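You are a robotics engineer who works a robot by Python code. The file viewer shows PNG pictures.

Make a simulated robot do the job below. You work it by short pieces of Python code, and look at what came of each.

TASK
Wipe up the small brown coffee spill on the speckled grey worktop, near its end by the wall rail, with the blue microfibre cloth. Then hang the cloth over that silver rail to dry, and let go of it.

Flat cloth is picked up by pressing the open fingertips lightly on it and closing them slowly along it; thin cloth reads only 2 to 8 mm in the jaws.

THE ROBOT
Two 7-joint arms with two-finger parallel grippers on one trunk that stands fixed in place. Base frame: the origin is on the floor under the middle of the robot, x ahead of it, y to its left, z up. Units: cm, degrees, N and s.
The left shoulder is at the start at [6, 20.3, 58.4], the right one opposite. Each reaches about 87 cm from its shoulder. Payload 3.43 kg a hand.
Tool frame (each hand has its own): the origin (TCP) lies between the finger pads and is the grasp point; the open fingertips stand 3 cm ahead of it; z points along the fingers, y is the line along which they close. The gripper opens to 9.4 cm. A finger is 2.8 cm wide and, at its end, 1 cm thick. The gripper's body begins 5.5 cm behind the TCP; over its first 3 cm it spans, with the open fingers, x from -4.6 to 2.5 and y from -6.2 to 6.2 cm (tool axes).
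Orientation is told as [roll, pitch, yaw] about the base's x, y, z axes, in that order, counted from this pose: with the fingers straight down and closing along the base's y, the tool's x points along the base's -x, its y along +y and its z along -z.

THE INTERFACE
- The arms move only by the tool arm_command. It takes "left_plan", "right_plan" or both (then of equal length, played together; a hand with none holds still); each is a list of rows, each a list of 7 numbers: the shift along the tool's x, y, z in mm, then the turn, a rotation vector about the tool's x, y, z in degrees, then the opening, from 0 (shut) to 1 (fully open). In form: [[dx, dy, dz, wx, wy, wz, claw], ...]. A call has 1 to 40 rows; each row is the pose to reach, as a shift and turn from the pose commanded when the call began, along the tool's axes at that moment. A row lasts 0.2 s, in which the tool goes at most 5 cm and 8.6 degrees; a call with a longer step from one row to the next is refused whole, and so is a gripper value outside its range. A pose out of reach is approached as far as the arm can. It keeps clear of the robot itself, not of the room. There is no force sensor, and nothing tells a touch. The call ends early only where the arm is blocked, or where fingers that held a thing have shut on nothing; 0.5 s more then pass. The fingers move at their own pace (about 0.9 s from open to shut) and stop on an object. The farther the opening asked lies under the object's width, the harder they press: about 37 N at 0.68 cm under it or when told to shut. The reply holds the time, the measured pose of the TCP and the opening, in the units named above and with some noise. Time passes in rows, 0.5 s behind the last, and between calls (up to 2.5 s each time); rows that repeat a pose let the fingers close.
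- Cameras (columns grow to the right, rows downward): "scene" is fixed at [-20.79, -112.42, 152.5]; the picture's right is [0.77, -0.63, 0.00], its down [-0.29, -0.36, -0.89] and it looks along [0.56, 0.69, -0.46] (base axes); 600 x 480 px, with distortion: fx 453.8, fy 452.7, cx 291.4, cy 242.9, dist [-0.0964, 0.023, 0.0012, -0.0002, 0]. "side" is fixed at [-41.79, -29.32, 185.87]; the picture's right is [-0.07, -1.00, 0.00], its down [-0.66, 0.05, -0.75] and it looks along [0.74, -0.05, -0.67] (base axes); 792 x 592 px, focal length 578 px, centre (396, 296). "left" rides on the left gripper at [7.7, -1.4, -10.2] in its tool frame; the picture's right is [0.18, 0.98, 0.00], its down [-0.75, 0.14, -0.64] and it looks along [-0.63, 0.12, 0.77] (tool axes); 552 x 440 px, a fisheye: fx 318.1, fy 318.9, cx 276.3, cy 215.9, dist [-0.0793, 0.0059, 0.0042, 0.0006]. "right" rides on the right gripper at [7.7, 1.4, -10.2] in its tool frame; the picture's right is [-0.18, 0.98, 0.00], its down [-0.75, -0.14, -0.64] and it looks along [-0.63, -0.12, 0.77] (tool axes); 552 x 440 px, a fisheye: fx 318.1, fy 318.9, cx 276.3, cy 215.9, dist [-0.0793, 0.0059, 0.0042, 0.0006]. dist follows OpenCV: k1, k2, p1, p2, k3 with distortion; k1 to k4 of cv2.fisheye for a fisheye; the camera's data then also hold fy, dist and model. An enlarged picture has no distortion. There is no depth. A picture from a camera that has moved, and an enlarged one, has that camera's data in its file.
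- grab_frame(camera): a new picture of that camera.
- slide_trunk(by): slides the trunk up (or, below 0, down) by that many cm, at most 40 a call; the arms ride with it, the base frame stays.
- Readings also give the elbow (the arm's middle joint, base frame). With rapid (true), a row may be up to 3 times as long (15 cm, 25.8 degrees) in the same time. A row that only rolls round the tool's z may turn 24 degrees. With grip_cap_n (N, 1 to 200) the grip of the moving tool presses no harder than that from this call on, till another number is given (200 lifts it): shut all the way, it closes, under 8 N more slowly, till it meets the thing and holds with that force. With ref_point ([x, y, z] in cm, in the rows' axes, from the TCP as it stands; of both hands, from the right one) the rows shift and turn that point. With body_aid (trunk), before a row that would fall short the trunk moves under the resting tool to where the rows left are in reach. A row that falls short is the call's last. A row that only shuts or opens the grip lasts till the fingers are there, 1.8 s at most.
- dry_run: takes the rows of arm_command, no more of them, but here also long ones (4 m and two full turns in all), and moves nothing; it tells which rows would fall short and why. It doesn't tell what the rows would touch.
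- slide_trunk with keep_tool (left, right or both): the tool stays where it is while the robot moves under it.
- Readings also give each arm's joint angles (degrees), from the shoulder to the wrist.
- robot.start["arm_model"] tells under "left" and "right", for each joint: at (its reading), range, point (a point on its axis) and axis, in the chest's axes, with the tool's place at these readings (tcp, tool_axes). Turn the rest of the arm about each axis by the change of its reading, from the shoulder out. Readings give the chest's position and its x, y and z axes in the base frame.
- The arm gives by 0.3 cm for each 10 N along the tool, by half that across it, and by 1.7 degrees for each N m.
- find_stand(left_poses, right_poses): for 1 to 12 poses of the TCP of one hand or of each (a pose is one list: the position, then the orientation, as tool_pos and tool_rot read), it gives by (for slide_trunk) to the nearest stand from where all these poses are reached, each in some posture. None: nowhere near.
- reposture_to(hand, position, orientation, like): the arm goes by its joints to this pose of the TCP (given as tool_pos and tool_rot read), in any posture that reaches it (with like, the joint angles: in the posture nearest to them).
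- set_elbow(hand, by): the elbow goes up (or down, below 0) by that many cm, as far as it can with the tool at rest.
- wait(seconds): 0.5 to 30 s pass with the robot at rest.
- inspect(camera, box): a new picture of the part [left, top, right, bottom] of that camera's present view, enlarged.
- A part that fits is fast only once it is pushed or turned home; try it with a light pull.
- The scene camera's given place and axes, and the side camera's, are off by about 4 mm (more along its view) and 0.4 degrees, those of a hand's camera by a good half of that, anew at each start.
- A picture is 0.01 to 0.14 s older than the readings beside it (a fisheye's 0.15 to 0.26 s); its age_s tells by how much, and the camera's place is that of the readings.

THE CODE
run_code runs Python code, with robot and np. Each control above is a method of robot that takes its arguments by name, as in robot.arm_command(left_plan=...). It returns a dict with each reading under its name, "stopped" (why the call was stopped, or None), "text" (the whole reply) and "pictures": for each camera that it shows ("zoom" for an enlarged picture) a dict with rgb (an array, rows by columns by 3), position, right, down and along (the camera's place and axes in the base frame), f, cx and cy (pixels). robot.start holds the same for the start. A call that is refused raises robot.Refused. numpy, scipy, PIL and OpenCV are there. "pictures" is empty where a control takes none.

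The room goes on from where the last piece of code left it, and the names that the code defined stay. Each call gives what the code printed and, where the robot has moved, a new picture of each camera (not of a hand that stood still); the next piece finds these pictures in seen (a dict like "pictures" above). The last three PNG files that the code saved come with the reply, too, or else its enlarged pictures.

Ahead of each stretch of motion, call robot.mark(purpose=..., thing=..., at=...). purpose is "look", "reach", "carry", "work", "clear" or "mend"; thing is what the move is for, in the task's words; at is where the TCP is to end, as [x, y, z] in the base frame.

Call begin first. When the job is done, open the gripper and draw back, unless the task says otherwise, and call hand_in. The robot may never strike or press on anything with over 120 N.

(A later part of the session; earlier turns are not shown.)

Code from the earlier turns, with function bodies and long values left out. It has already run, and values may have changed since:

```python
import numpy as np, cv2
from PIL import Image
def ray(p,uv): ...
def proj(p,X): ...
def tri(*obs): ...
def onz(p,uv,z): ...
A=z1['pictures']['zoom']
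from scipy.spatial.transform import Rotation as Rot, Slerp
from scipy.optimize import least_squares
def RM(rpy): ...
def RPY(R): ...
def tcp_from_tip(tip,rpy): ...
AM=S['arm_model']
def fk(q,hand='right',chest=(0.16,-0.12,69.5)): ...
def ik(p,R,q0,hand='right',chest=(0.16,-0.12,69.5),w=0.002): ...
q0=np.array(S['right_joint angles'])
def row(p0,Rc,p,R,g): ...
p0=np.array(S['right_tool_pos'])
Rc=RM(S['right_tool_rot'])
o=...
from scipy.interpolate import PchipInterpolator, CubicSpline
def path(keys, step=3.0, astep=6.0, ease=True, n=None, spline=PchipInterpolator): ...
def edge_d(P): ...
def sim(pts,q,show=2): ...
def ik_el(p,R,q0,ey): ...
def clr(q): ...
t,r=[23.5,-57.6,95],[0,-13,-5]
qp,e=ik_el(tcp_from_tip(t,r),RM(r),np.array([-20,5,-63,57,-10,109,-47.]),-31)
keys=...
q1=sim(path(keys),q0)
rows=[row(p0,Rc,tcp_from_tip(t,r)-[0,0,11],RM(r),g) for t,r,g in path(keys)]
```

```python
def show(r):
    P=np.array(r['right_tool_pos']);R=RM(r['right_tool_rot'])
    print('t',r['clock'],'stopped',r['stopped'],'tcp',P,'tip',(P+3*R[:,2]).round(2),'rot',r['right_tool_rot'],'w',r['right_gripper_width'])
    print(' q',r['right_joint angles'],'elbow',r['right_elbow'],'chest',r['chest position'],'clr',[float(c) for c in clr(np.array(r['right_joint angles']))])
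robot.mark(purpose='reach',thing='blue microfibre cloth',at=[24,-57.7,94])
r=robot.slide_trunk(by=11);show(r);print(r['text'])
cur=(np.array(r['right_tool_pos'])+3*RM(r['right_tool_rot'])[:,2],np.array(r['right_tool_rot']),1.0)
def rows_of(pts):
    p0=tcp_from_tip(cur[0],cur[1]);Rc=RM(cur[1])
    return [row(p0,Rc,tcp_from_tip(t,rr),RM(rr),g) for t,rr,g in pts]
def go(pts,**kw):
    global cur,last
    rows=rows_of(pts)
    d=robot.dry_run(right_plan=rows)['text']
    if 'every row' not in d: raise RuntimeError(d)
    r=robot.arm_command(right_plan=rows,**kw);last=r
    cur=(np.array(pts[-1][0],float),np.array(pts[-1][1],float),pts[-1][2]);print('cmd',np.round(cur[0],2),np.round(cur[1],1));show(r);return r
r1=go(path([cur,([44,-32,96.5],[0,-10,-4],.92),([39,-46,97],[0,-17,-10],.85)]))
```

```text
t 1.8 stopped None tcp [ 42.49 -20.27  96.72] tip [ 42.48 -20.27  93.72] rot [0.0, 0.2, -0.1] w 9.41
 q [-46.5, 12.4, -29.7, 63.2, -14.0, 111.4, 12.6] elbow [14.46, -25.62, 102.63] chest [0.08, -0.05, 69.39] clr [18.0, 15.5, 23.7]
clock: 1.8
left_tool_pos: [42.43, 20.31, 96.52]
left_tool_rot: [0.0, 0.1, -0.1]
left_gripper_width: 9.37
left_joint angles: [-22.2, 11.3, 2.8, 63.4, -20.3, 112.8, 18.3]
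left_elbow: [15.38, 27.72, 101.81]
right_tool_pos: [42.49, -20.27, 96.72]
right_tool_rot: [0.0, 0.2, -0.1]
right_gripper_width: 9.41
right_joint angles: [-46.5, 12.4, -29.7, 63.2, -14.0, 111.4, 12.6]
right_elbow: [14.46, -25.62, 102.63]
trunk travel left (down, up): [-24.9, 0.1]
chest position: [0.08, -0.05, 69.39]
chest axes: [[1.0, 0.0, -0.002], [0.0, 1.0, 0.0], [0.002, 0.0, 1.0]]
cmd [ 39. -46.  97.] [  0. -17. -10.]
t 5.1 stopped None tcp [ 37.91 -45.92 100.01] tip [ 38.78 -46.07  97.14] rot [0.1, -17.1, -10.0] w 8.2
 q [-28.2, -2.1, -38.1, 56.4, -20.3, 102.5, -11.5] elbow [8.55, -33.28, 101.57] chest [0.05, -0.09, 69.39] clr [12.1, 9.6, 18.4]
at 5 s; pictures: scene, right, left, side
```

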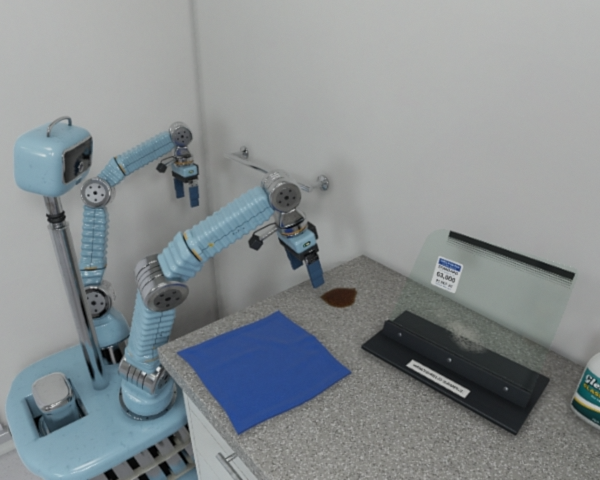

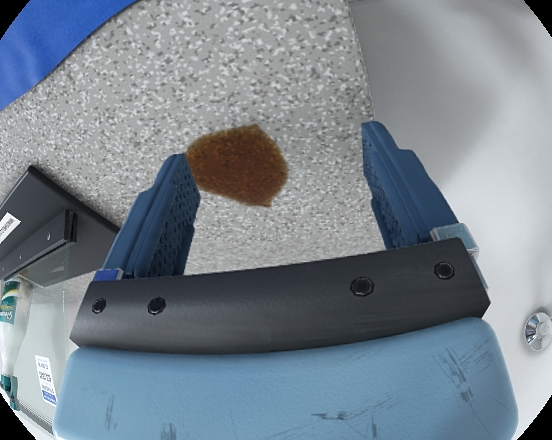

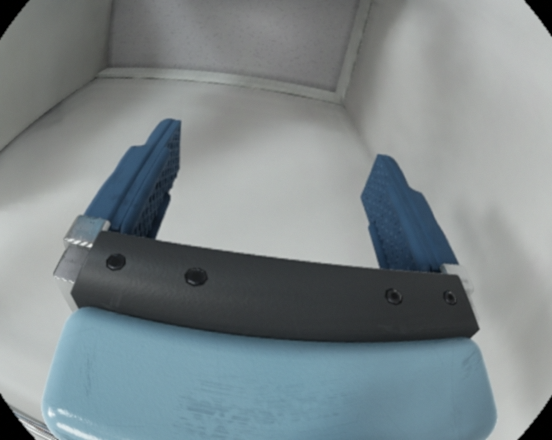

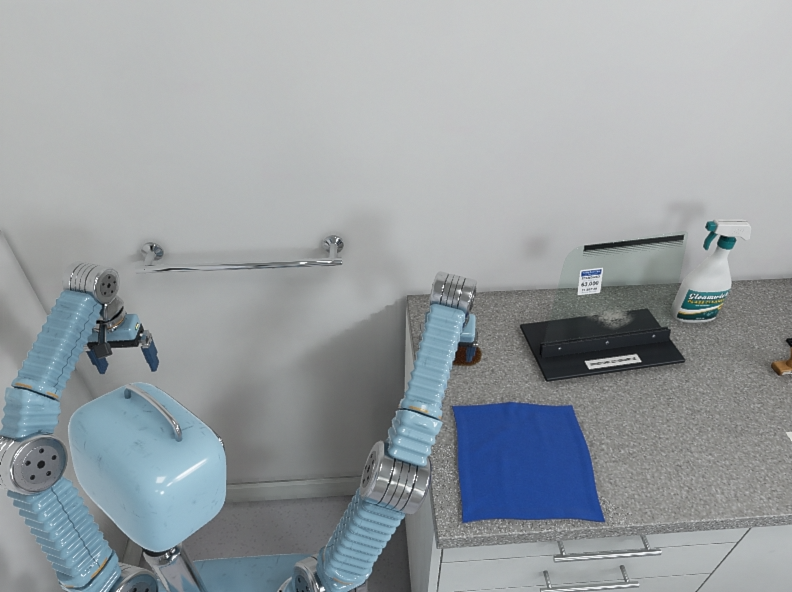

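```python
H1=seen['right']
pts=path([cur,([31.5,-54.5,96],[0,-16,-8],.8),([25,-57.7,94],[0,-11,-4],.77)])
sim(pts,np.array(last['right_joint angles']),3)
r2=go(pts)
H2=robot.grab_frame(camera='right')['pictures']['right']
def ortho(p,z,x0,x1,y0,y1,s=0.05):
    xs=np.arange(x1,x0,-s);ys=np.arange(y1,y0,-s)
    X,Y=np.meshgrid(xs,ys,indexing='ij')
    uv=proj(p,np.c_[X.ravel(),Y.ravel(),np.full(X.size,z)]).reshape(*X.shape,2).astype(np.float32)
    return cv2.remap(np.ascontiguousarray(p['rgb']),uv[...,0],uv[...,1],cv2.INTER_LINEAR)
Image.fromarray(np.hstack([ortho(p,91,26,54,-64,-40,0.06) for p in (H1,H2,A)])).save('o.png')
```

```text
0 [ 38.5 -46.8  97. ] [  0. -17. -10.] [-27.  -2. -39.  57. -20. 102. -13.] 0.0 el [  8.4 -33.5 101.5] d 12.0 9.5 18.2
3 [ 34.  -52.5  96.4] [  0. -16.  -9.] [-23.  -4. -46.  54. -16. 103. -25.] 0.0 el [  7.2 -34.4 101.1] d 11.3 8.7 17.7
6 [ 27.6 -56.7  94.9] [  0. -13.  -6.] [-20.  -7. -53.  54. -16. 106. -38.] 0.0 el [  5.  -35.4 100.7] d 10.4 7.9 17.0
8 [ 25.  -57.7  94. ] [  0. -11.  -4.] [-20.  -9. -54.  55. -18. 108. -42.] 0.0 el [  4.  -35.8 100.5] d 10.1 7.6 16.7
cmd [ 25.  -57.7  94. ] [  0. -11.  -4.]
t 7.4 stopped None tcp [ 24.38 -57.82  96.95] tip [ 24.96 -57.86  94.01] rot [0.0, -11.2, -3.7] w 7.18
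 q [-21.0, -8.5, -55.9, 53.5, -17.7, 108.5, -43.3] elbow [4.05, -35.67, 100.19] chest [0.12, -0.1, 69.31] clr [10.0, 7.5, 16.8]
at 7 s; pictures: scene, right, side, o.png
```

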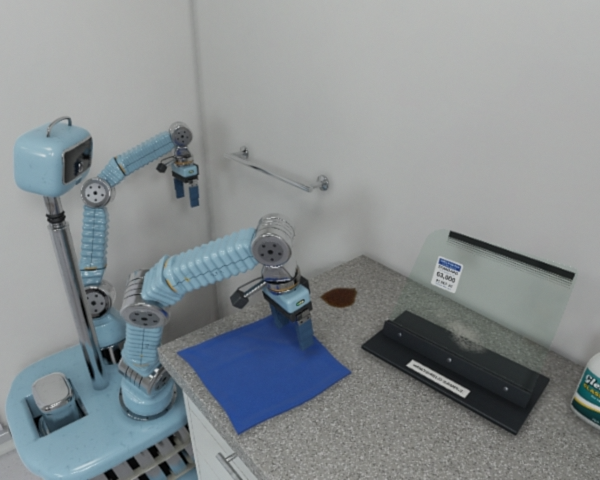

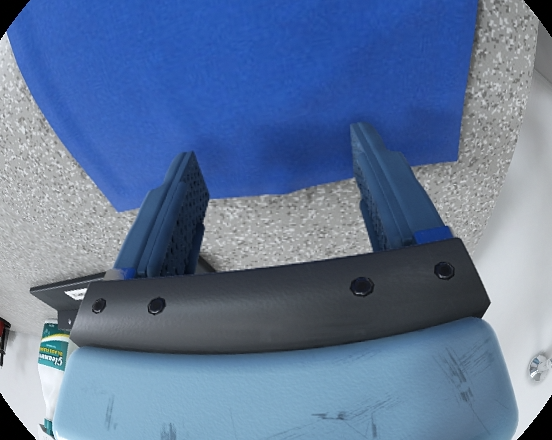

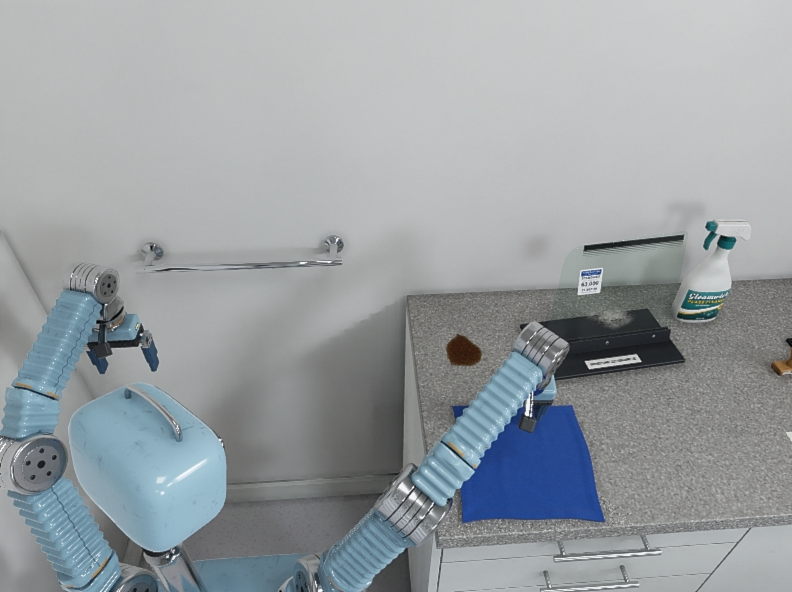

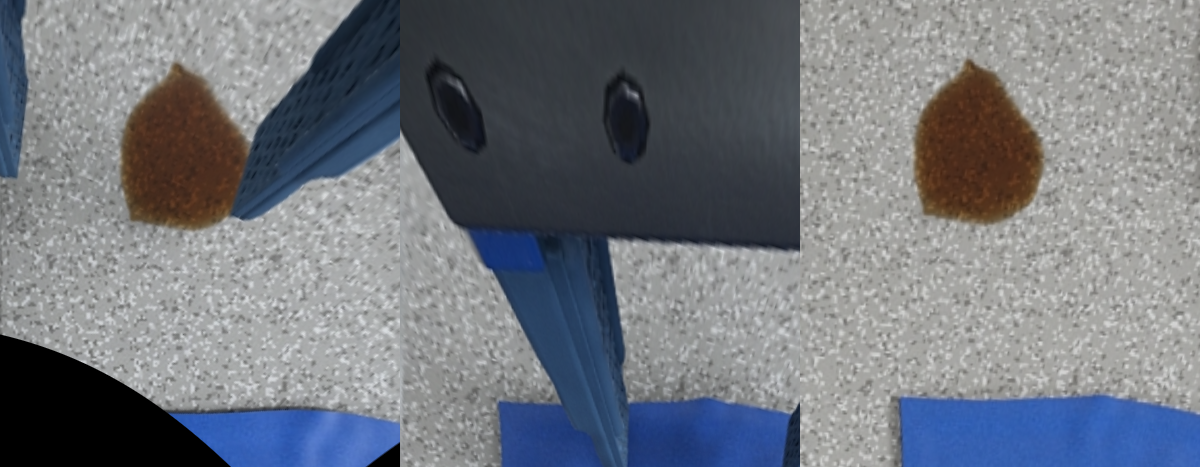

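```python
def g_(im): 
    g=cv2.cvtColor(im,cv2.COLOR_RGB2GRAY).astype(np.float32);return g-cv2.GaussianBlur(g,(0,0),8)
def match(pa,pb,x,y,z=91,h=1.3,m=1.5,s=0.04):
    a=g_(ortho(pa,z,x-h,x+h,y-h,y+h,s));b=g_(ortho(pb,z,x-h-m,x+h+m,y-h-m,y+h+m,s))
    c=cv2.matchTemplate(b,a,cv2.TM_CCOEFF_NORMED);_,v,_,l=cv2.minMaxLoc(c)
    return v,np.array([x+m-l[1]*s,y+m-l[0]*s,z])
for x,y in [(32,-56),(32,-59),(35,-57),(35,-60),(37,-58),(33,-61.5),(36,-62),(33,-46),(35,-44),(36,-42),(32,-47.5)]:
    v,X=match(H2,H1,x,y)
    print(x,y,round(v,2),tri((H2,proj(H2,[x,y,91])[0]),(H1,proj(H1,X)[0])))
for H,L in ((H2,[(32,-56),(35,-60),(37,-58),(36,-62),(33,-46),(35,-44),(28,-43),(24,-42.5),(20,-42),(22,-73),(18,-74),(26,-75)]),(H1,[(32,-56),(35,-60),(33,-50),(36,-43),(40,-43),(45,-44),(37,-50),(32,-64)])):
    a=[];b=[]
    for x,y in L:
        v,X=match(H,A,x,y)
        if v>.4:a.append([x,y]);b.append(X[:2])
    M,_=cv2.estimateAffinePartial2D(np.array(a,np.float32),np.array(b,np.float32));sc_=np.hypot(*M[0,:2])
    print(len(a),'scale',sc_,'z',H['position'][2]-(H['position'][2]-91)*sc_,(np.array(b)-a).mean(0))
print(onz(H2,(457,161),91.2),onz(H2,(118,212),91.2))
z=robot.inspect(camera='scene',box=[250,290,350,370])
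z=robot.inspect(camera='scene',box=[110,290,235,390])
```

```text
32 -56 0.9 (array([ 31.93, -56.02,  91.1 ]), [0.04, 0.04])
32 -59 0.9 (array([ 31.92, -59.01,  91.11]), [0.05, 0.05])
35 -57 0.88 (array([ 35.  , -57.03,  91.06]), [0.05, 0.05])
35 -60 0.85 (array([ 34.94, -60.01,  91.1 ]), [0.05, 0.05])
37 -58 0.83 (array([ 37.03, -58.03,  91.04]), [0.06, 0.06])
33 -61.5 0.88 (array([ 32.95, -61.51,  91.11]), [0.06, 0.06])
36 -62 0.86 (array([ 35.96, -62.02,  91.09]), [0.07, 0.07])
33 -46 0.59 (array([ 33.05, -46.  ,  90.98]), [0.03, 0.03])
35 -44 0.88 (array([ 35.07, -43.98,  90.96]), [0.01, 0.01])
36 -42 0.87 (array([ 36.13, -41.93,  90.91]), [0.01, 0.01])
32 -47.5 0.36 (array([ 32.01, -47.51,  91.  ]), [0.01, 0.01])
12 scale 0.9965962247298811 z 91.04925262815863 [0.41666667 0.41666667]
8 scale 0.9873608738736782 z 91.20816640730052 [0.38 0.47]
[ 29.79 -45.99  91.2 ] [ 28.15 -70.9   91.2 ]
at 7 s; pictures: 051_zoom.png, 052_zoom.png
```

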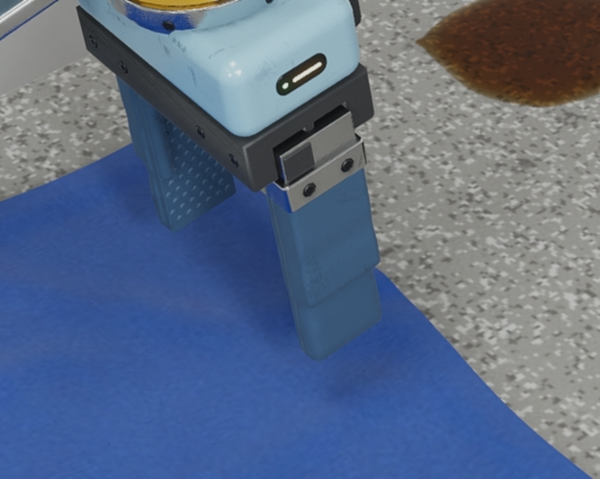

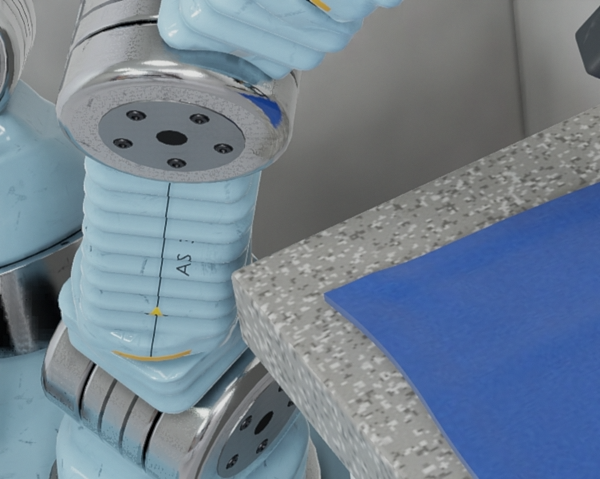

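```python
pts=path([cur,([24.7,-58.1,92.2],[0,-7,-4],.77),([24.7,-58.1,91.1],[0,-6,-4],.77)],step=1.0)
sim(pts,np.array(last['right_joint angles']),3)
robot.mark(purpose='reach',thing='blue microfibre cloth',at=list(map(float,tcp_from_tip(*pts[-1][:2]))))
r=go(pts)
z=robot.inspect(camera='scene',box=[250,300,350,380])
```

```text
0 [ 24.9 -57.8  93.7] [  0. -10.  -4.] [-21.  -9. -55.  55. -19. 108. -42.] 0.0 el [  4.2 -35.8 100.4] d 10.1 7.5 16.6
3 [ 24.7 -58.1  91.4] [ 0. -6. -4.] [-20.  -8. -56.  60. -20. 106. -43.] 0.0 el [  4.3 -35.8 100.5] d 10.1 7.6 16.1
4 [ 24.7 -58.1  91.1] [ 0. -6. -4.] [-20.  -9. -55.  61. -21. 106. -42.] 0.0 el [  4.1 -35.8 100.4] d 10.0 7.5 15.9
cmd [ 24.7 -58.1  91.1] [ 0. -6. -4.]
t 8.8 stopped None tcp [ 24.28 -58.1   94.47] tip [ 24.6  -58.13  91.49] rot [-0.2, -6.1, -3.6] w 7.18
 q [-20.0, -8.1, -56.1, 58.8, -20.1, 106.7, -43.4] elbow [4.17, -35.95, 100.25] chest [0.1, -0.08, 69.33] clr [10.1, 7.6, 16.2]
at 9 s; pictures: scene, right, side, 055_zoom.png
```

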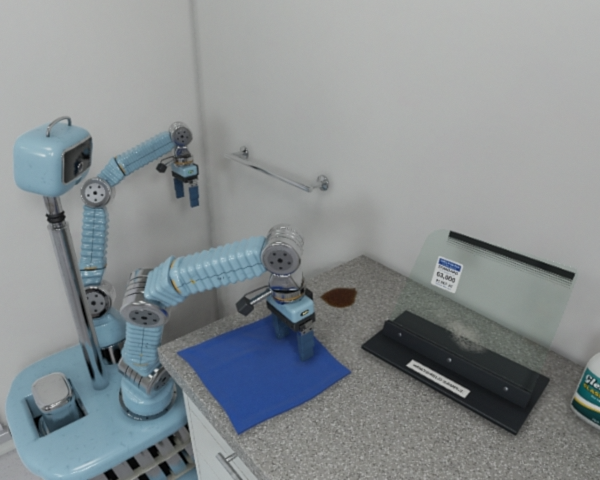

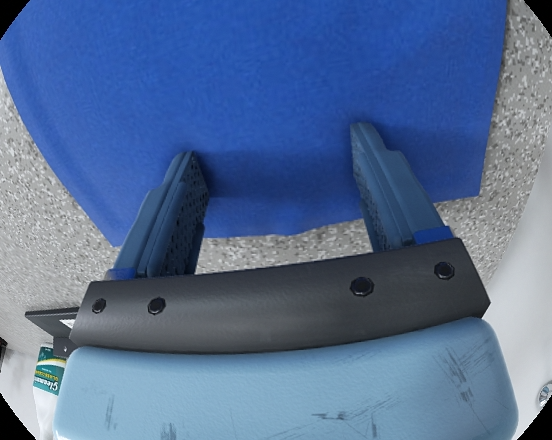

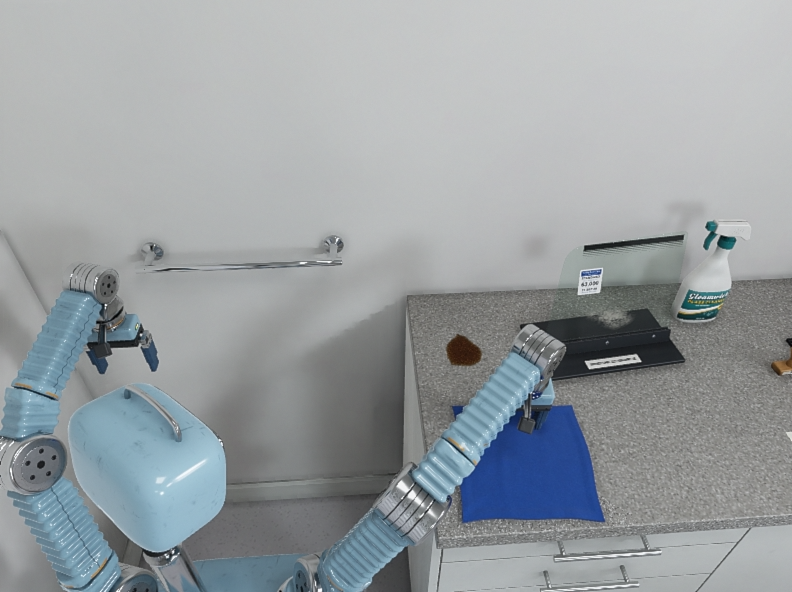

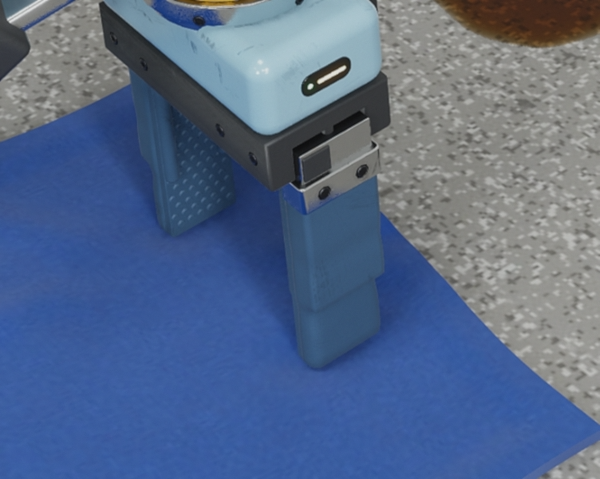

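```python
robot.mark(purpose='reach',thing='blue microfibre cloth',at=[24.4,-58.1,94.3])
N=11
pts=[([24.7,-58.1,91.1+0.15*min(1,(i+1)/3)],[0,-6,-4],0.77*(1-(i+1)/N)) for i in range(N)]
pts.append(pts[-1])
r=go(pts)
z=robot.inspect(camera='scene',box=[170,280,370,440])
```

```text
cmd [ 24.7  -58.1   91.25] [ 0. -6. -4.]
t 18.4 stopped None tcp [ 24.24 -58.11  94.5 ] tip [ 24.56 -58.13  91.52] rot [0.0, -6.2, -4.1] w 0.85
 q [-19.9, -8.0, -56.4, 58.5, -19.8, 106.9, -43.2] elbow [4.17, -35.95, 100.25] chest [0.11, -0.08, 69.31] clr [10.1, 7.6, 16.2]
at 18 s; pictures: scene, right, side, 059_zoom.png
```

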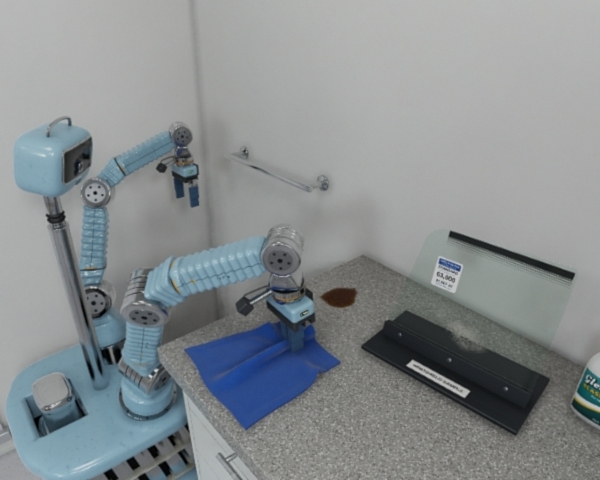

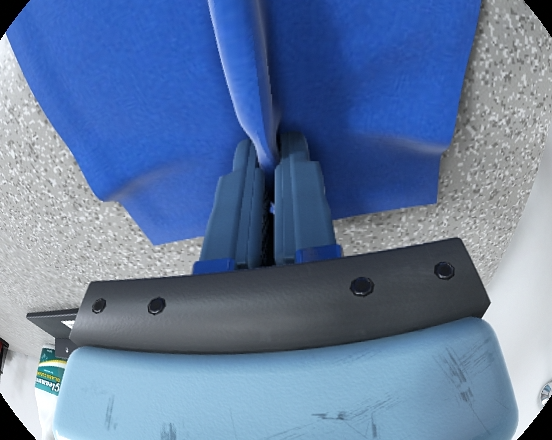

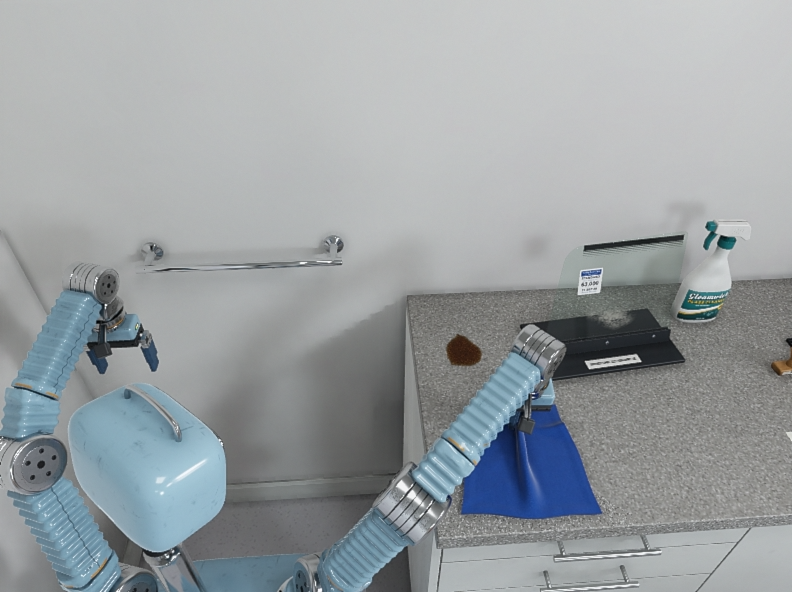

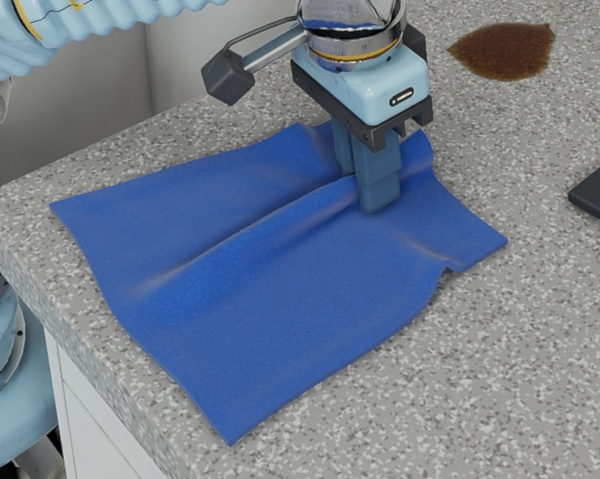

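```python
WR=[0,-21,-12]
pts=path([cur,([26.2,-57.2,92.9],[0,-8,-4],0),([33,-53.2,93.2],[0,-16,-8],0),([38,-51.3,92.5],WR,0),([38.8,-51.1,91.55],WR,0)],step=2.0)
sim(pts,np.array(last['right_joint angles']),3)
robot.mark(purpose='carry',thing='blue microfibre cloth',at=list(map(float,tcp_from_tip(*pts[-1][:2]))))
r=go(pts)
z=robot.inspect(camera='scene',box=[200,250,400,410])
```

```text
0 [ 25.1 -57.9  91.8] [ 0. -7. -4.] [-20.  -8. -56.  59. -20. 107. -42.] 0.0 el [  4.6 -35.7 100.5] d 10.2 7.6 16.2
3 [ 28.8 -55.6  93.1] [  0. -11.  -5.] [-22.  -8. -50.  60. -20. 104. -34.] 0.0 el [  4.5 -35.5 100.6] d 10.3 7.8 16.5
6 [ 34.  -52.8  93.2] [  0. -17.  -9.] [-23. -10. -42.  65. -21.  96. -22.] 0.0 el [  4.2 -35.4 100.6] d 10.4 7.9 16.4
9 [ 38.4 -51.2  92.1] [  0. -21. -12.] [-24.  -8. -40.  70. -21.  88. -14.] 0.0 el [  5.  -35.  100.9] d 10.7 8.2 16.1
10 [ 38.8 -51.1  91.6] [  0. -21. -12.] [-24.  -8. -40.  71. -21.  87. -14.] 0.0 el [  5.  -35.  100.9] d 10.8 8.2 15.9
cmd [ 38.8  -51.1   91.55] [  0. -21. -12.]
t 21.1 stopped None tcp [ 37.64 -50.85  94.53] tip [ 38.71 -51.07  91.74] rot [0.1, -21.4, -11.9] w 0.84
 q [-22.5, -8.0, -39.4, 69.9, -20.1, 87.4, -14.1] elbow [5.07, -34.97, 100.97] chest [0.1, -0.06, 69.33] clr [10.8, 8.3, 16.1]
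at 21 s; pictures: scene, right, side, 063_zoom.png
```

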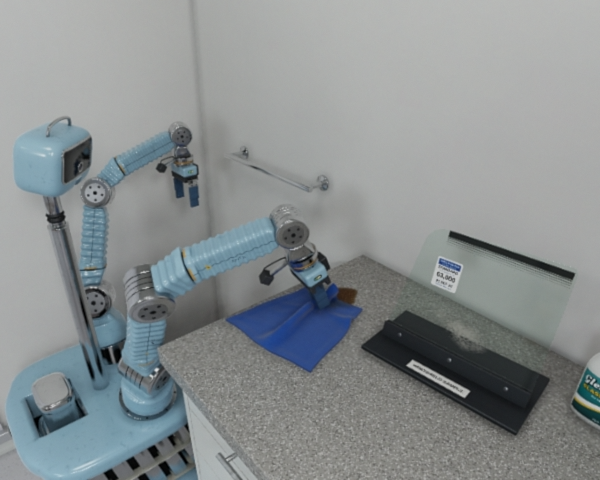

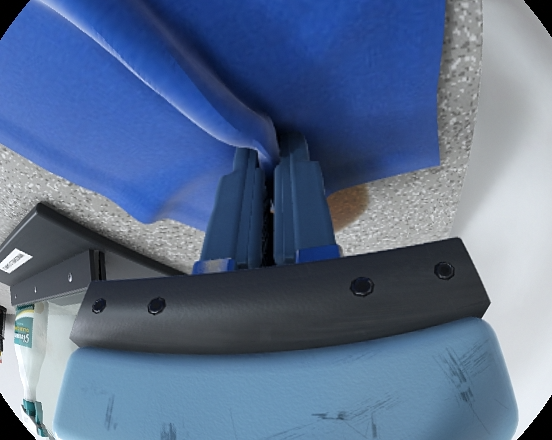

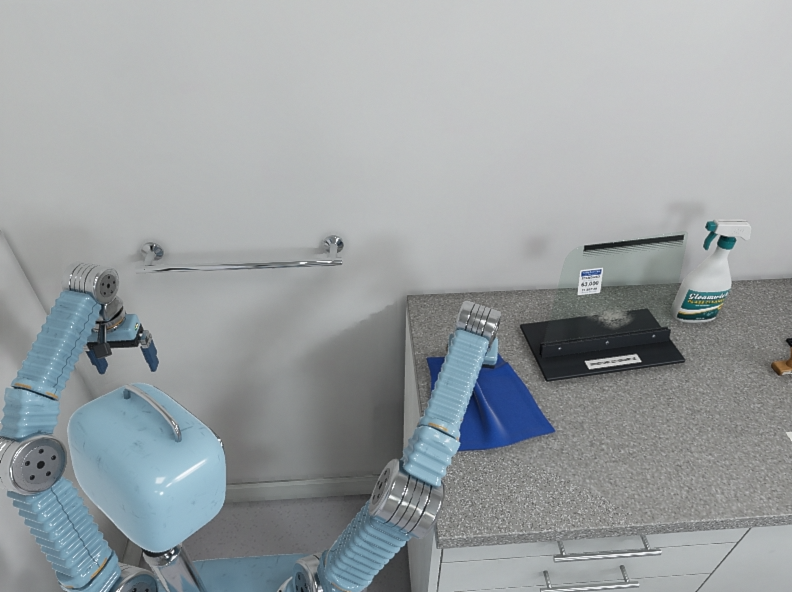

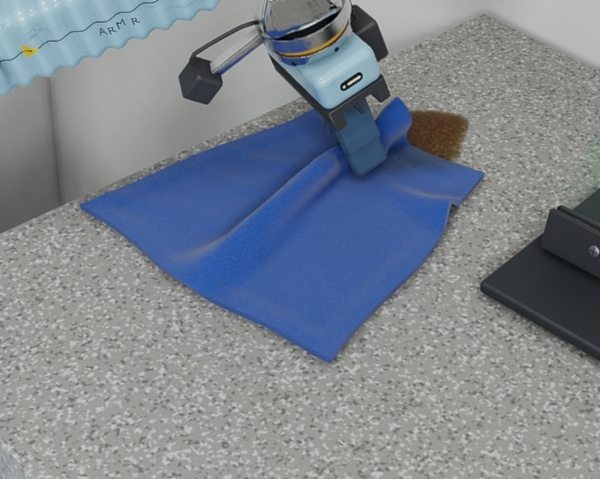

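```python
pts=[]
N=40
for i in range(1,N+1):
    u=i/N;ph=u*8*np.pi
    x=38.8+1.6*min(1,i/3)+11.6*u
    Aamp=np.interp(x,[39,47.5,52],[4.7,4.7,3.2])
    pit=np.interp(x,[46,52],[-21,-25]);yaw=np.interp(x,[40,52],[-12,-16])
    pts.append(([x,-51.1+Aamp*np.sin(ph),91.47+(-21-pit)*0.015],[0,pit,yaw],0))
sim(pts,np.array(last['right_joint angles']),4)
robot.mark(purpose='work',thing='coffee spill',at=list(map(float,tcp_from_tip(*pts[-1][:2]))))
r=go(pts)
z=robot.inspect(camera='scene',box=[230,235,430,395])
```

```text
0 [ 39.6 -48.3  91.5] [  0. -21. -12.] [-24.  -9. -35.  75. -23.  86.  -8.] 0.0 el [  4.5 -34.9 100.9] d 10.8 8.3 15.9
4 [ 41.8 -51.1  91.5] [  0. -21. -13.] [-19.  -2. -41.  66. -15.  86. -16.] 0.0 el [  8.5 -33.8 101.4] d 11.8 9.3 16.3
8 [ 43.  -53.9  91.5] [  0. -21. -13.] [-12.   5. -44.  59.  -5.  87. -24.] 0.0 el [ 12.1 -33.3 101. ] d 11.7 9.5 16.2
12 [ 44.2 -46.6  91.5] [  0. -21. -13.] [-21.  -2. -35.  70. -19.  85.  -6.] 0.0 el [  8.7 -33.3 101.5] d 12.1 9.7 16.6
16 [ 45.3 -55.6  91.5] [  0. -21. -14.] [ -1.  13. -41.  49.   2.  90. -27.] 0.0 el [ 16.2 -33.8  99.8] d 10.4 8.8 15.4
20 [ 46.5 -48.3  91.5] [  0. -21. -14.] [-16.   5. -36.  63. -13.  85. -11.] 0.0 el [ 12.  -32.5 101.4] d 12.4 10.2 16.5
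24 [ 47.6 -51.1  91.5] [  0. -22. -15.] [ -9.   9. -37.  56.  -6.  86. -17.] 0.0 el [ 14.7 -32.7 100.7] d 11.8 9.9 16.0
28 [ 48.8 -53.6  91.5] [  0. -23. -15.] [ -2.  14. -37.  48.   0.  87. -21.] 0.0 el [ 17.4 -33.3  99.5] d 10.5 9.0 15.1
32 [ 50.  -47.4  91.5] [  0. -24. -15.] [-14.   9. -34.  60. -11.  82.  -9.] 0.0 el [ 14.3 -31.9 101.1] d 12.5 10.6 16.4
36 [ 51.1 -54.4  91.5] [  0. -24. -16.] [  3.  19. -35.  41.   3.  88. -21.] 0.0 el [ 19.8 -33.9  98.2] d 9.0 8.1 14.1
39 [ 52.  -51.1  91.5] [  0. -25. -16.] [ -5.  15. -35.  49.  -3.  84. -15.] 0.0 el [ 18.2 -32.5  99.6] d 11.0 9.7 15.2
cmd [ 52.   -51.1   91.53] [  0. -25. -16.]
t 29.5 stopped None tcp [ 50.76 -50.79  94.63] tip [ 51.99 -51.14  91.92] rot [0.0, -25.2, -15.7] w 0.84
 q [-11.0, 17.8, -48.0, 46.7, 5.0, 85.8, -18.9] elbow [18.81, -30.89, 99.27] chest [0.16, -0.08, 69.28] clr [11.6, 10.4, 15.6]
at 30 s; pictures: scene, right, side, 067_zoom.png
```

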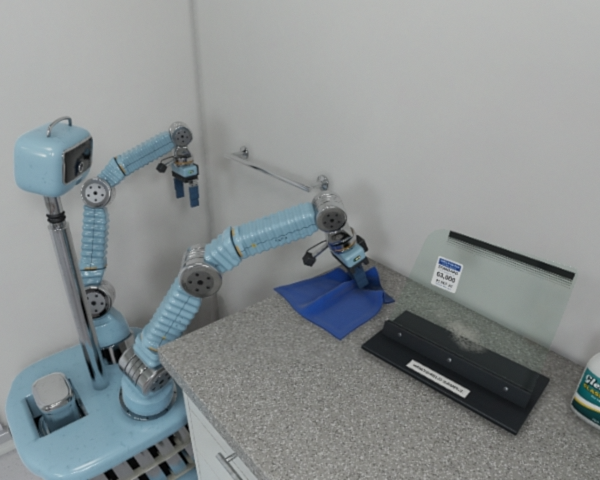

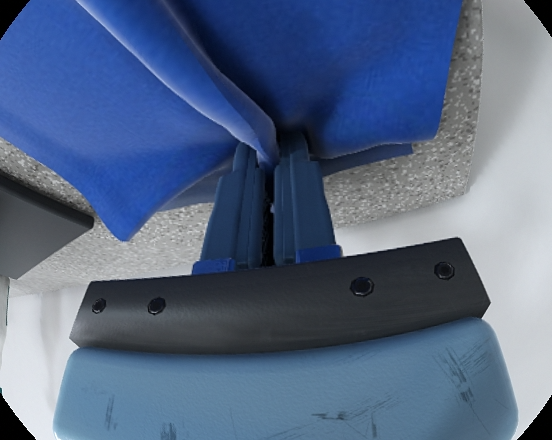

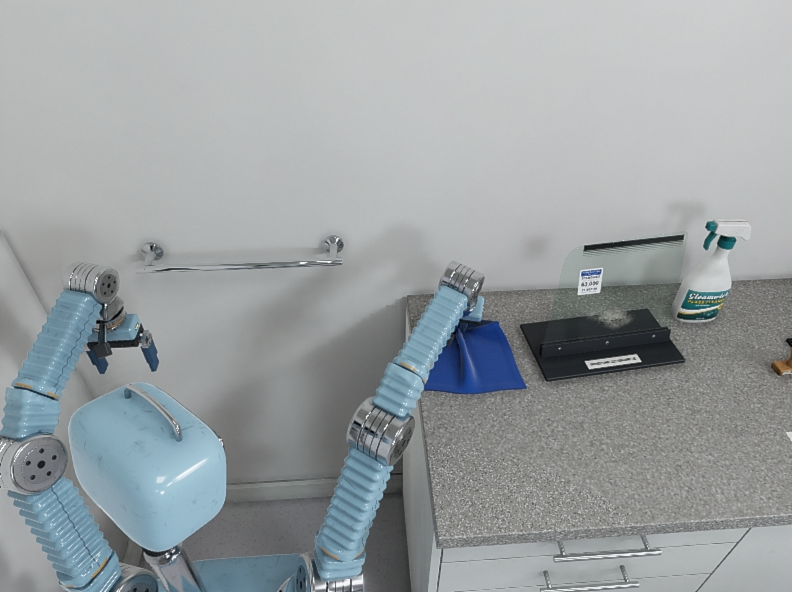

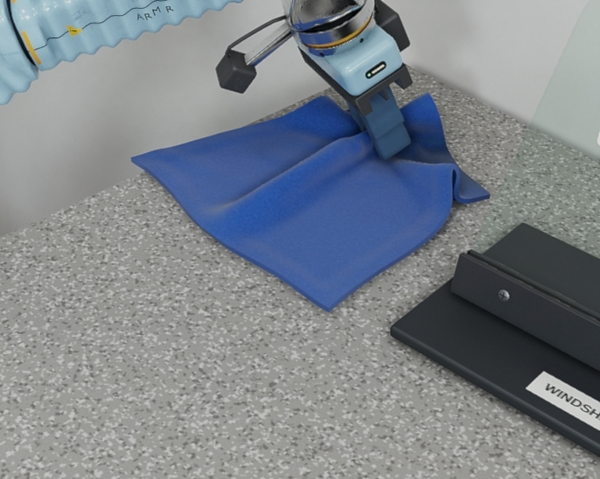

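```python
pts=path([cur,([52.5,-50.8,97],[0,-38,-17],0),([53,-48.5,108],[0,-63,-19],0),([53,-43,118],[0,-86,-18],0)],step=3,astep=6.5)
sim(pts,np.array(last['right_joint angles']),2)
robot.mark(purpose='carry',thing='blue microfibre cloth',at=list(map(float,tcp_from_tip(*pts[-1][:2]))))
r=go(pts)
za=robot.inspect(camera='scene',box=[290,255,390,335])
zb=robot.inspect(camera='side',box=[400,300,540,405])
zc=robot.inspect(camera='scene',box=[260,140,440,284])
```

```text
0 [ 52.1 -51.1  92.4] [  0. -27. -16.] [-13.  16. -48.  50.   3.  82. -18.] 0.0 el [ 18.1 -31.4 100. ] d 12.1 10.7 15.8
2 [ 52.5 -50.8  96.7] [  0. -37. -17.] [-21.  10. -48.  54.  -3.  74. -14.] 0.0 el [ 14.7 -31.5 101.1] d 12.9 10.9 17.2
4 [ 52.8 -50.1 102. ] [  0. -49. -18.] [-29.   3. -44.  59. -15.  64.  -6.] 0.0 el [ 10.9 -32.3 101.7] d 12.8 10.4 18.0
6 [ 53.  -48.7 107.3] [  0. -62. -19.] [-34.  -3. -37.  63. -29.  55.   4.] 0.0 el [  7.9 -33.5 101.5] d 12.0 9.5 18.1
8 [ 53.  -46.5 112.6] [  0. -74. -19.] [-35.  -8. -29.  68. -43.  47.  14.] 0.0 el [  5.8 -34.3 101.2] d 11.4 8.8 18.0
10 [ 53.  -43.6 117.1] [  0. -84. -18.] [-34.  -9. -22.  71. -55.  40.  25.] 0.0 el [  4.9 -34.5 101.1] d 11.2 8.7 18.2
11 [ 53. -43. 118.] [  0. -86. -18.] [-34. -10. -21.  72. -58.  38.  27.] 0.0 el [  4.8 -34.4 101.1] d 11.2 8.7 18.2
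cmd [ 53. -43. 118.] [  0. -86. -18.]
t 32.4 stopped None tcp [ 49.88 -41.88 118.22] tip [ 52.73 -42.8  118.01] rot [3.6, -86.0, -21.5] w 0.83
 q [-41.2, -10.4, -25.2, 70.8, -60.2, 40.2, 27.4] elbow [4.9, -35.04, 100.59] chest [0.13, -0.08, 69.3] clr [10.7, 8.1, 18.0]
at 34 s; pictures: scene, right, side, 071_zoom.png, 072_zoom.png, 073_zoom.png
```

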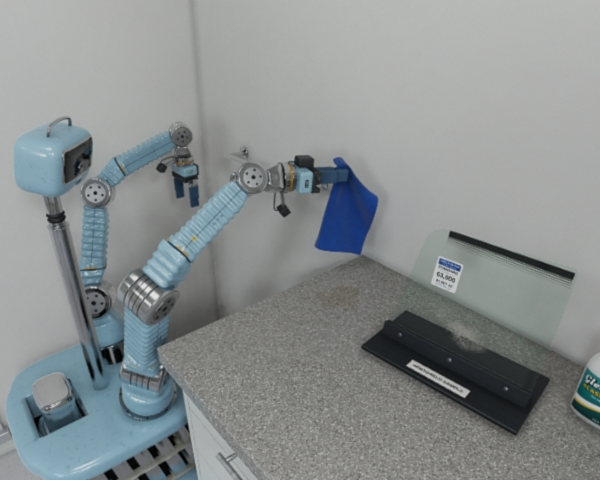

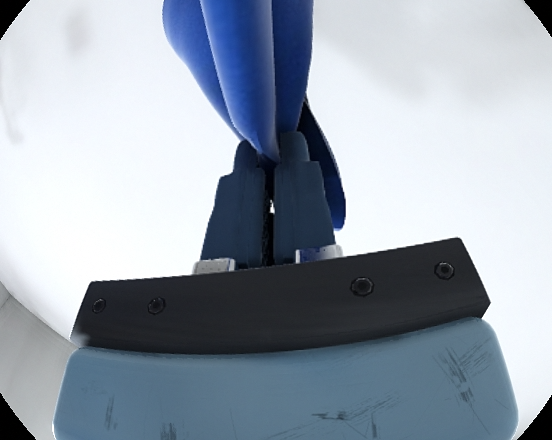

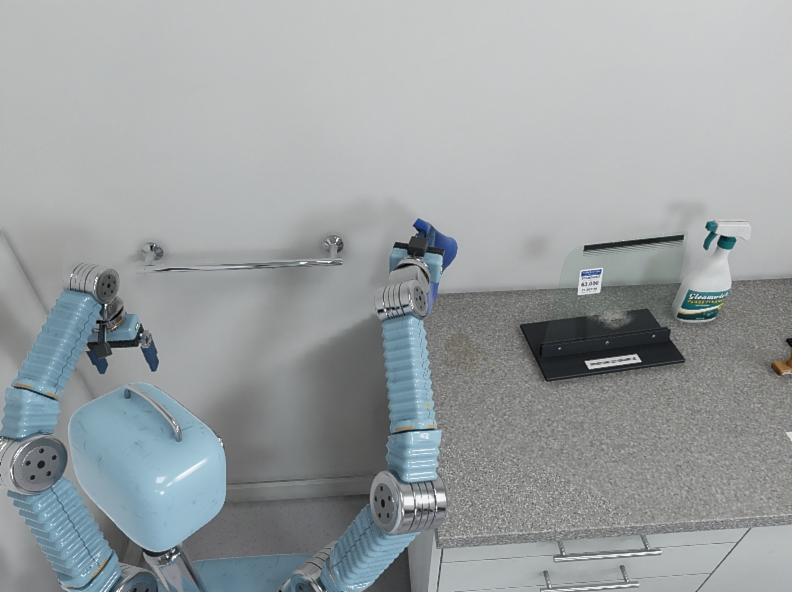

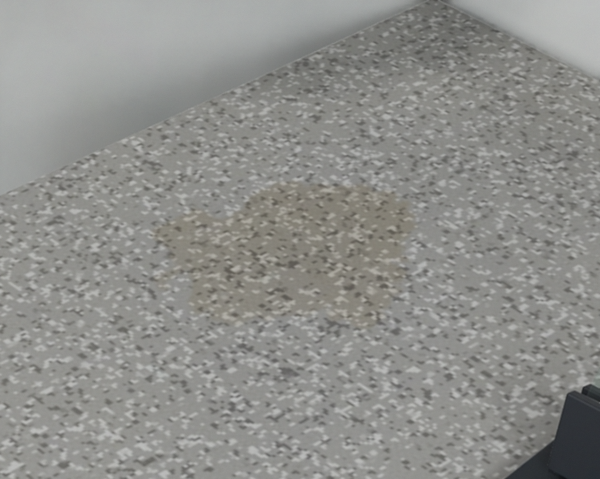

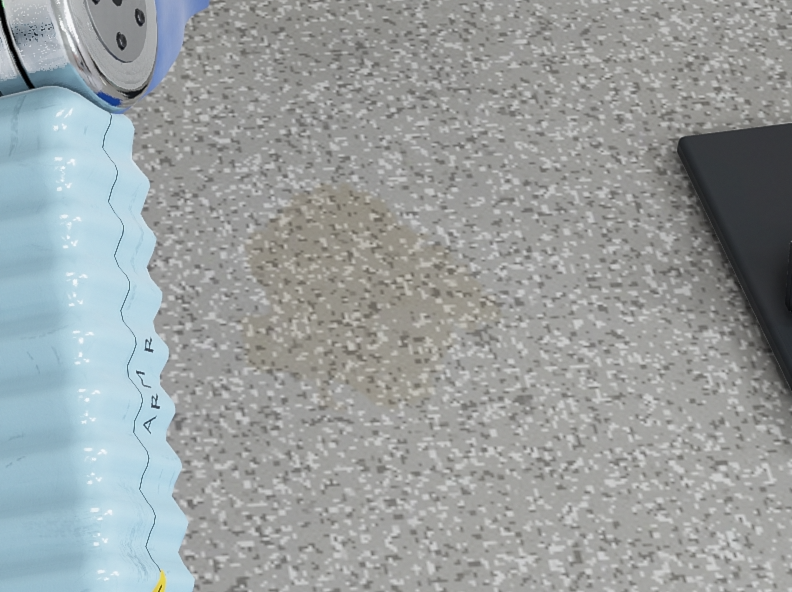

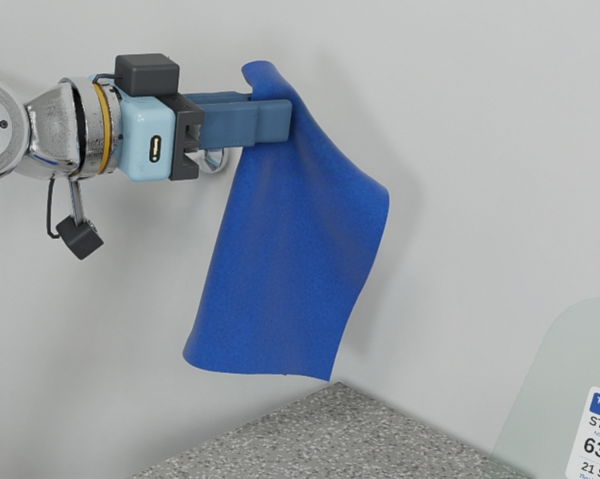

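```python
def chroma(p,x0=28,x1=62,y0=-66,y1=-39,s=0.06):
    im=ortho(p,91.05,x0,x1,y0,y1,s).astype(np.float32)
    b=cv2.GaussianBlur(im,(0,0),3)
    return np.log((b[...,0]+1)/(b[...,2]+1))
def cmap(ps,fn,top=0.25):
    out=[]
    for p in ps:
        c=chroma(p);base=np.median(c[480:550,250:400]);c=c-base
        v=cv2.applyColorMap(np.clip(c/top*255+20,0,255).astype(np.uint8),cv2.COLORMAP_VIRIDIS)[...,::-1].copy()
        for x in range(30,62,5):
            yy=int((62-x)/.06);cv2.line(v,(0,yy),(8,yy),(255,255,255));cv2.putText(v,str(x),(10,yy+4),0,.4,(255,255,255))
        for y in range(-65,-39,5):
            xx=int((-39-y)/.06);cv2.line(v,(xx,0),(xx,8),(255,255,255));cv2.putText(v,str(y),(xx-14,20),0,.4,(255,255,255))
        roi=c[130:440,70:380]
        print('max',roi.max().round(3),'area>.04',((roi>.04).sum()*.0036).round(1),'sum',(roi[roi>.04].sum()*.0036).round(2))
        out.append(v)
    Image.fromarray(np.hstack(out)).save(fn)
F1=(za['pictures']['zoom'],zb['pictures']['zoom'])
cmap([A,*F1],'film.png')
zd=robot.inspect(camera='side',box=[360,205,500,310])
Image.fromarray(zd['pictures']['zoom']['rgb']).save('c_side.png')
Image.fromarray(robot.grab_frame(camera='left')['pictures']['left']['rgb']).save('left.png')
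```

```text
max 1.071 area>.04 63.9 sum 49.21
max 0.118 area>.04 82.5 sum 6.98
max 0.098 area>.04 76.0 sum 5.21
at 35 s; pictures: film.png, c_side.png, left.png
```

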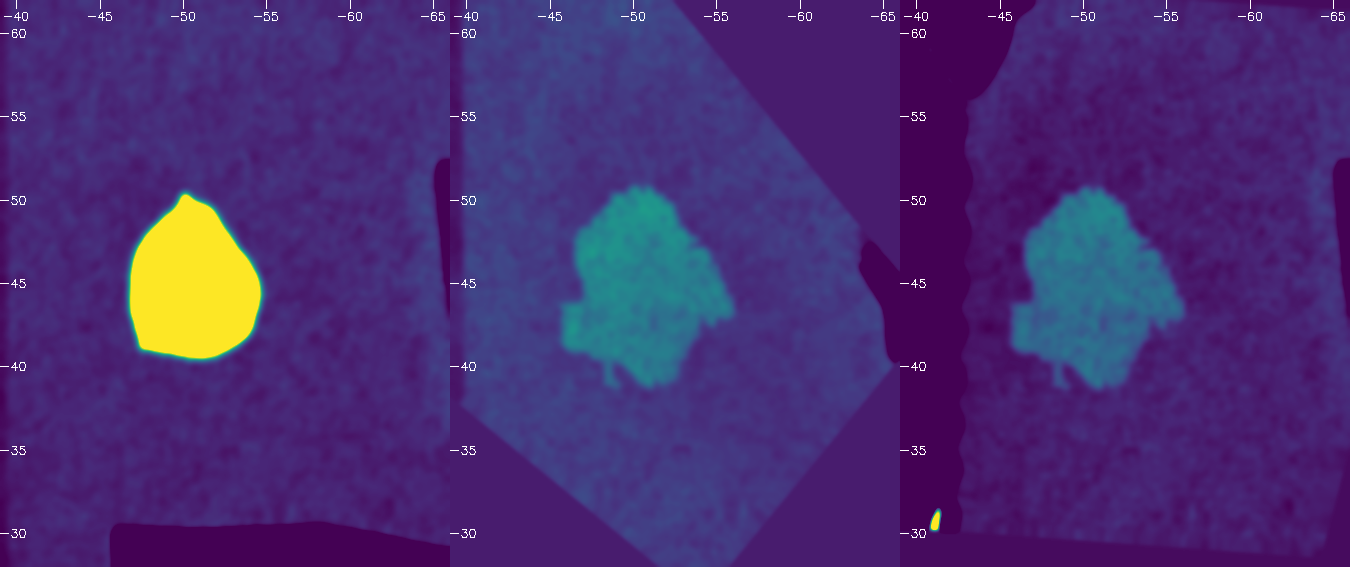

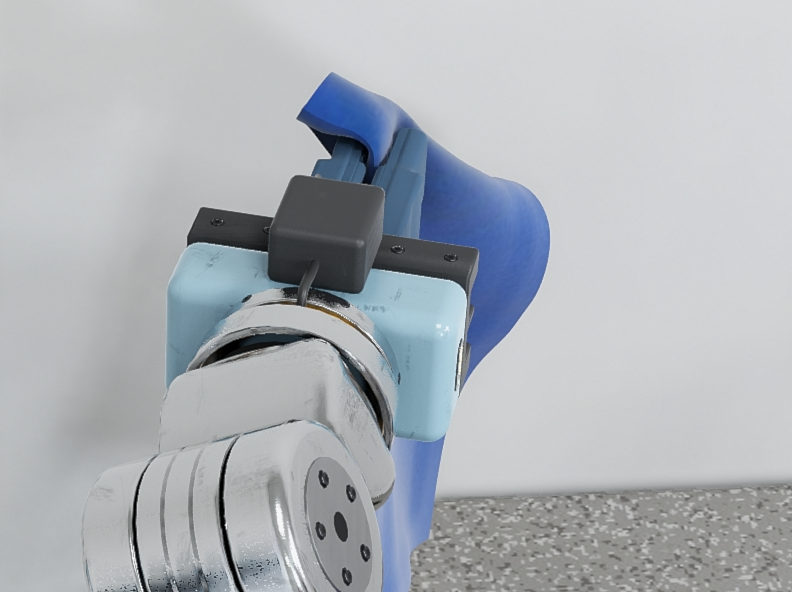

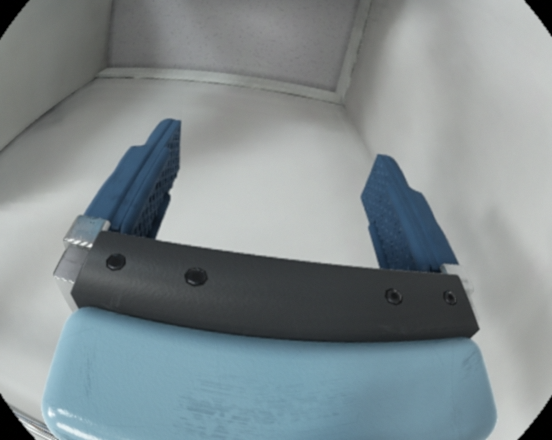

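```python
pts=path([cur,([48,-43.5,111.5],[0,-70,-12],0),([46.5,-47.5,107],[0,-58,-10],0),([45.5,-51.5,101],[0,-42,-10],0),([45,-49.8,96],[0,-28,-10],0),([44.5,-47.8,92.8],[0,-21,-10],0)],step=2.4,astep=6)
sim(pts,np.array(last['right_joint angles']),2)
robot.mark(purpose='carry',thing='blue microfibre cloth',at=list(map(float,tcp_from_tip(*pts[-1][:2]))))
r=go(pts)
z=robot.inspect(camera='scene',box=[270,235,410,347])
z=robot.inspect(camera='side',box=[390,290,550,410])
```

```text
0 [ 52.3 -43.  117.3] [  0. -84. -17.] [-41. -11. -26.  72. -59.  41.  26.] 0.0 el [  4.4 -35.5 100.6] d 10.3 7.8 17.7
2 [ 49.5 -43.2 114. ] [  0. -76. -14.] [-44. -16. -25.  74. -53.  50.  19.] 0.0 el [  2.5 -37.2  99.5] d 8.8 6.2 16.6
4 [ 47.5 -44.1 110.3] [  0. -67. -11.] [-46. -18. -28.  73. -47.  59.  11.] 0.0 el [  2.  -38.1  99. ] d 8.0 5.4 16.1
6 [ 46.5 -47.6 106.9] [  0. -58. -10.] [-49. -16. -38.  67. -38.  67.   1.] 0.0 el [  3.2 -38.3  99. ] d 8.0 5.3 16.1
8 [ 45.8 -50.9 102.9] [  0. -47. -10.] [-54. -11. -54.  60. -28.  75.  -9.] 0.0 el [  5.6 -37.3  99.7] d 8.9 6.2 16.5
10 [ 45.3 -51.1  98.9] [  0. -36. -10.] [-53.  -2. -71.  57. -12.  81. -18.] 0.0 el [  8.8 -34.  101.2] d 11.5 9.0 17.5
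12 [ 44.8 -49.2  94.9] [  0. -25. -10.] [-47.   5. -73.  59.  -5.  87. -20.] 0.0 el [ 11.2 -31.7 101.8] d 13.3 10.9 17.8
14 [ 44.5 -47.8  92.8] [  0. -21. -10.] [-49.   4. -72.  63.  -9.  87. -17.] 0.0 el [ 11.  -31.6 101.9] d 13.3 11.0 17.4
cmd [ 44.5 -47.8  92.8] [  0. -21. -10.]
t 38.0 stopped None tcp [ 43.49 -47.35  96.12] tip [ 44.57 -47.54  93.33] rot [0.0, -21.4, -9.9] w 0.82
 q [-51.0, 5.6, -76.0, 60.8, -6.3, 88.6, -18.9] elbow [11.33, -30.78, 101.51] chest [0.13, -0.07, 69.31] clr [13.8, 11.4, 17.9]
at 38 s; pictures: scene, right, side, 079_zoom.png, 080_zoom.png
```

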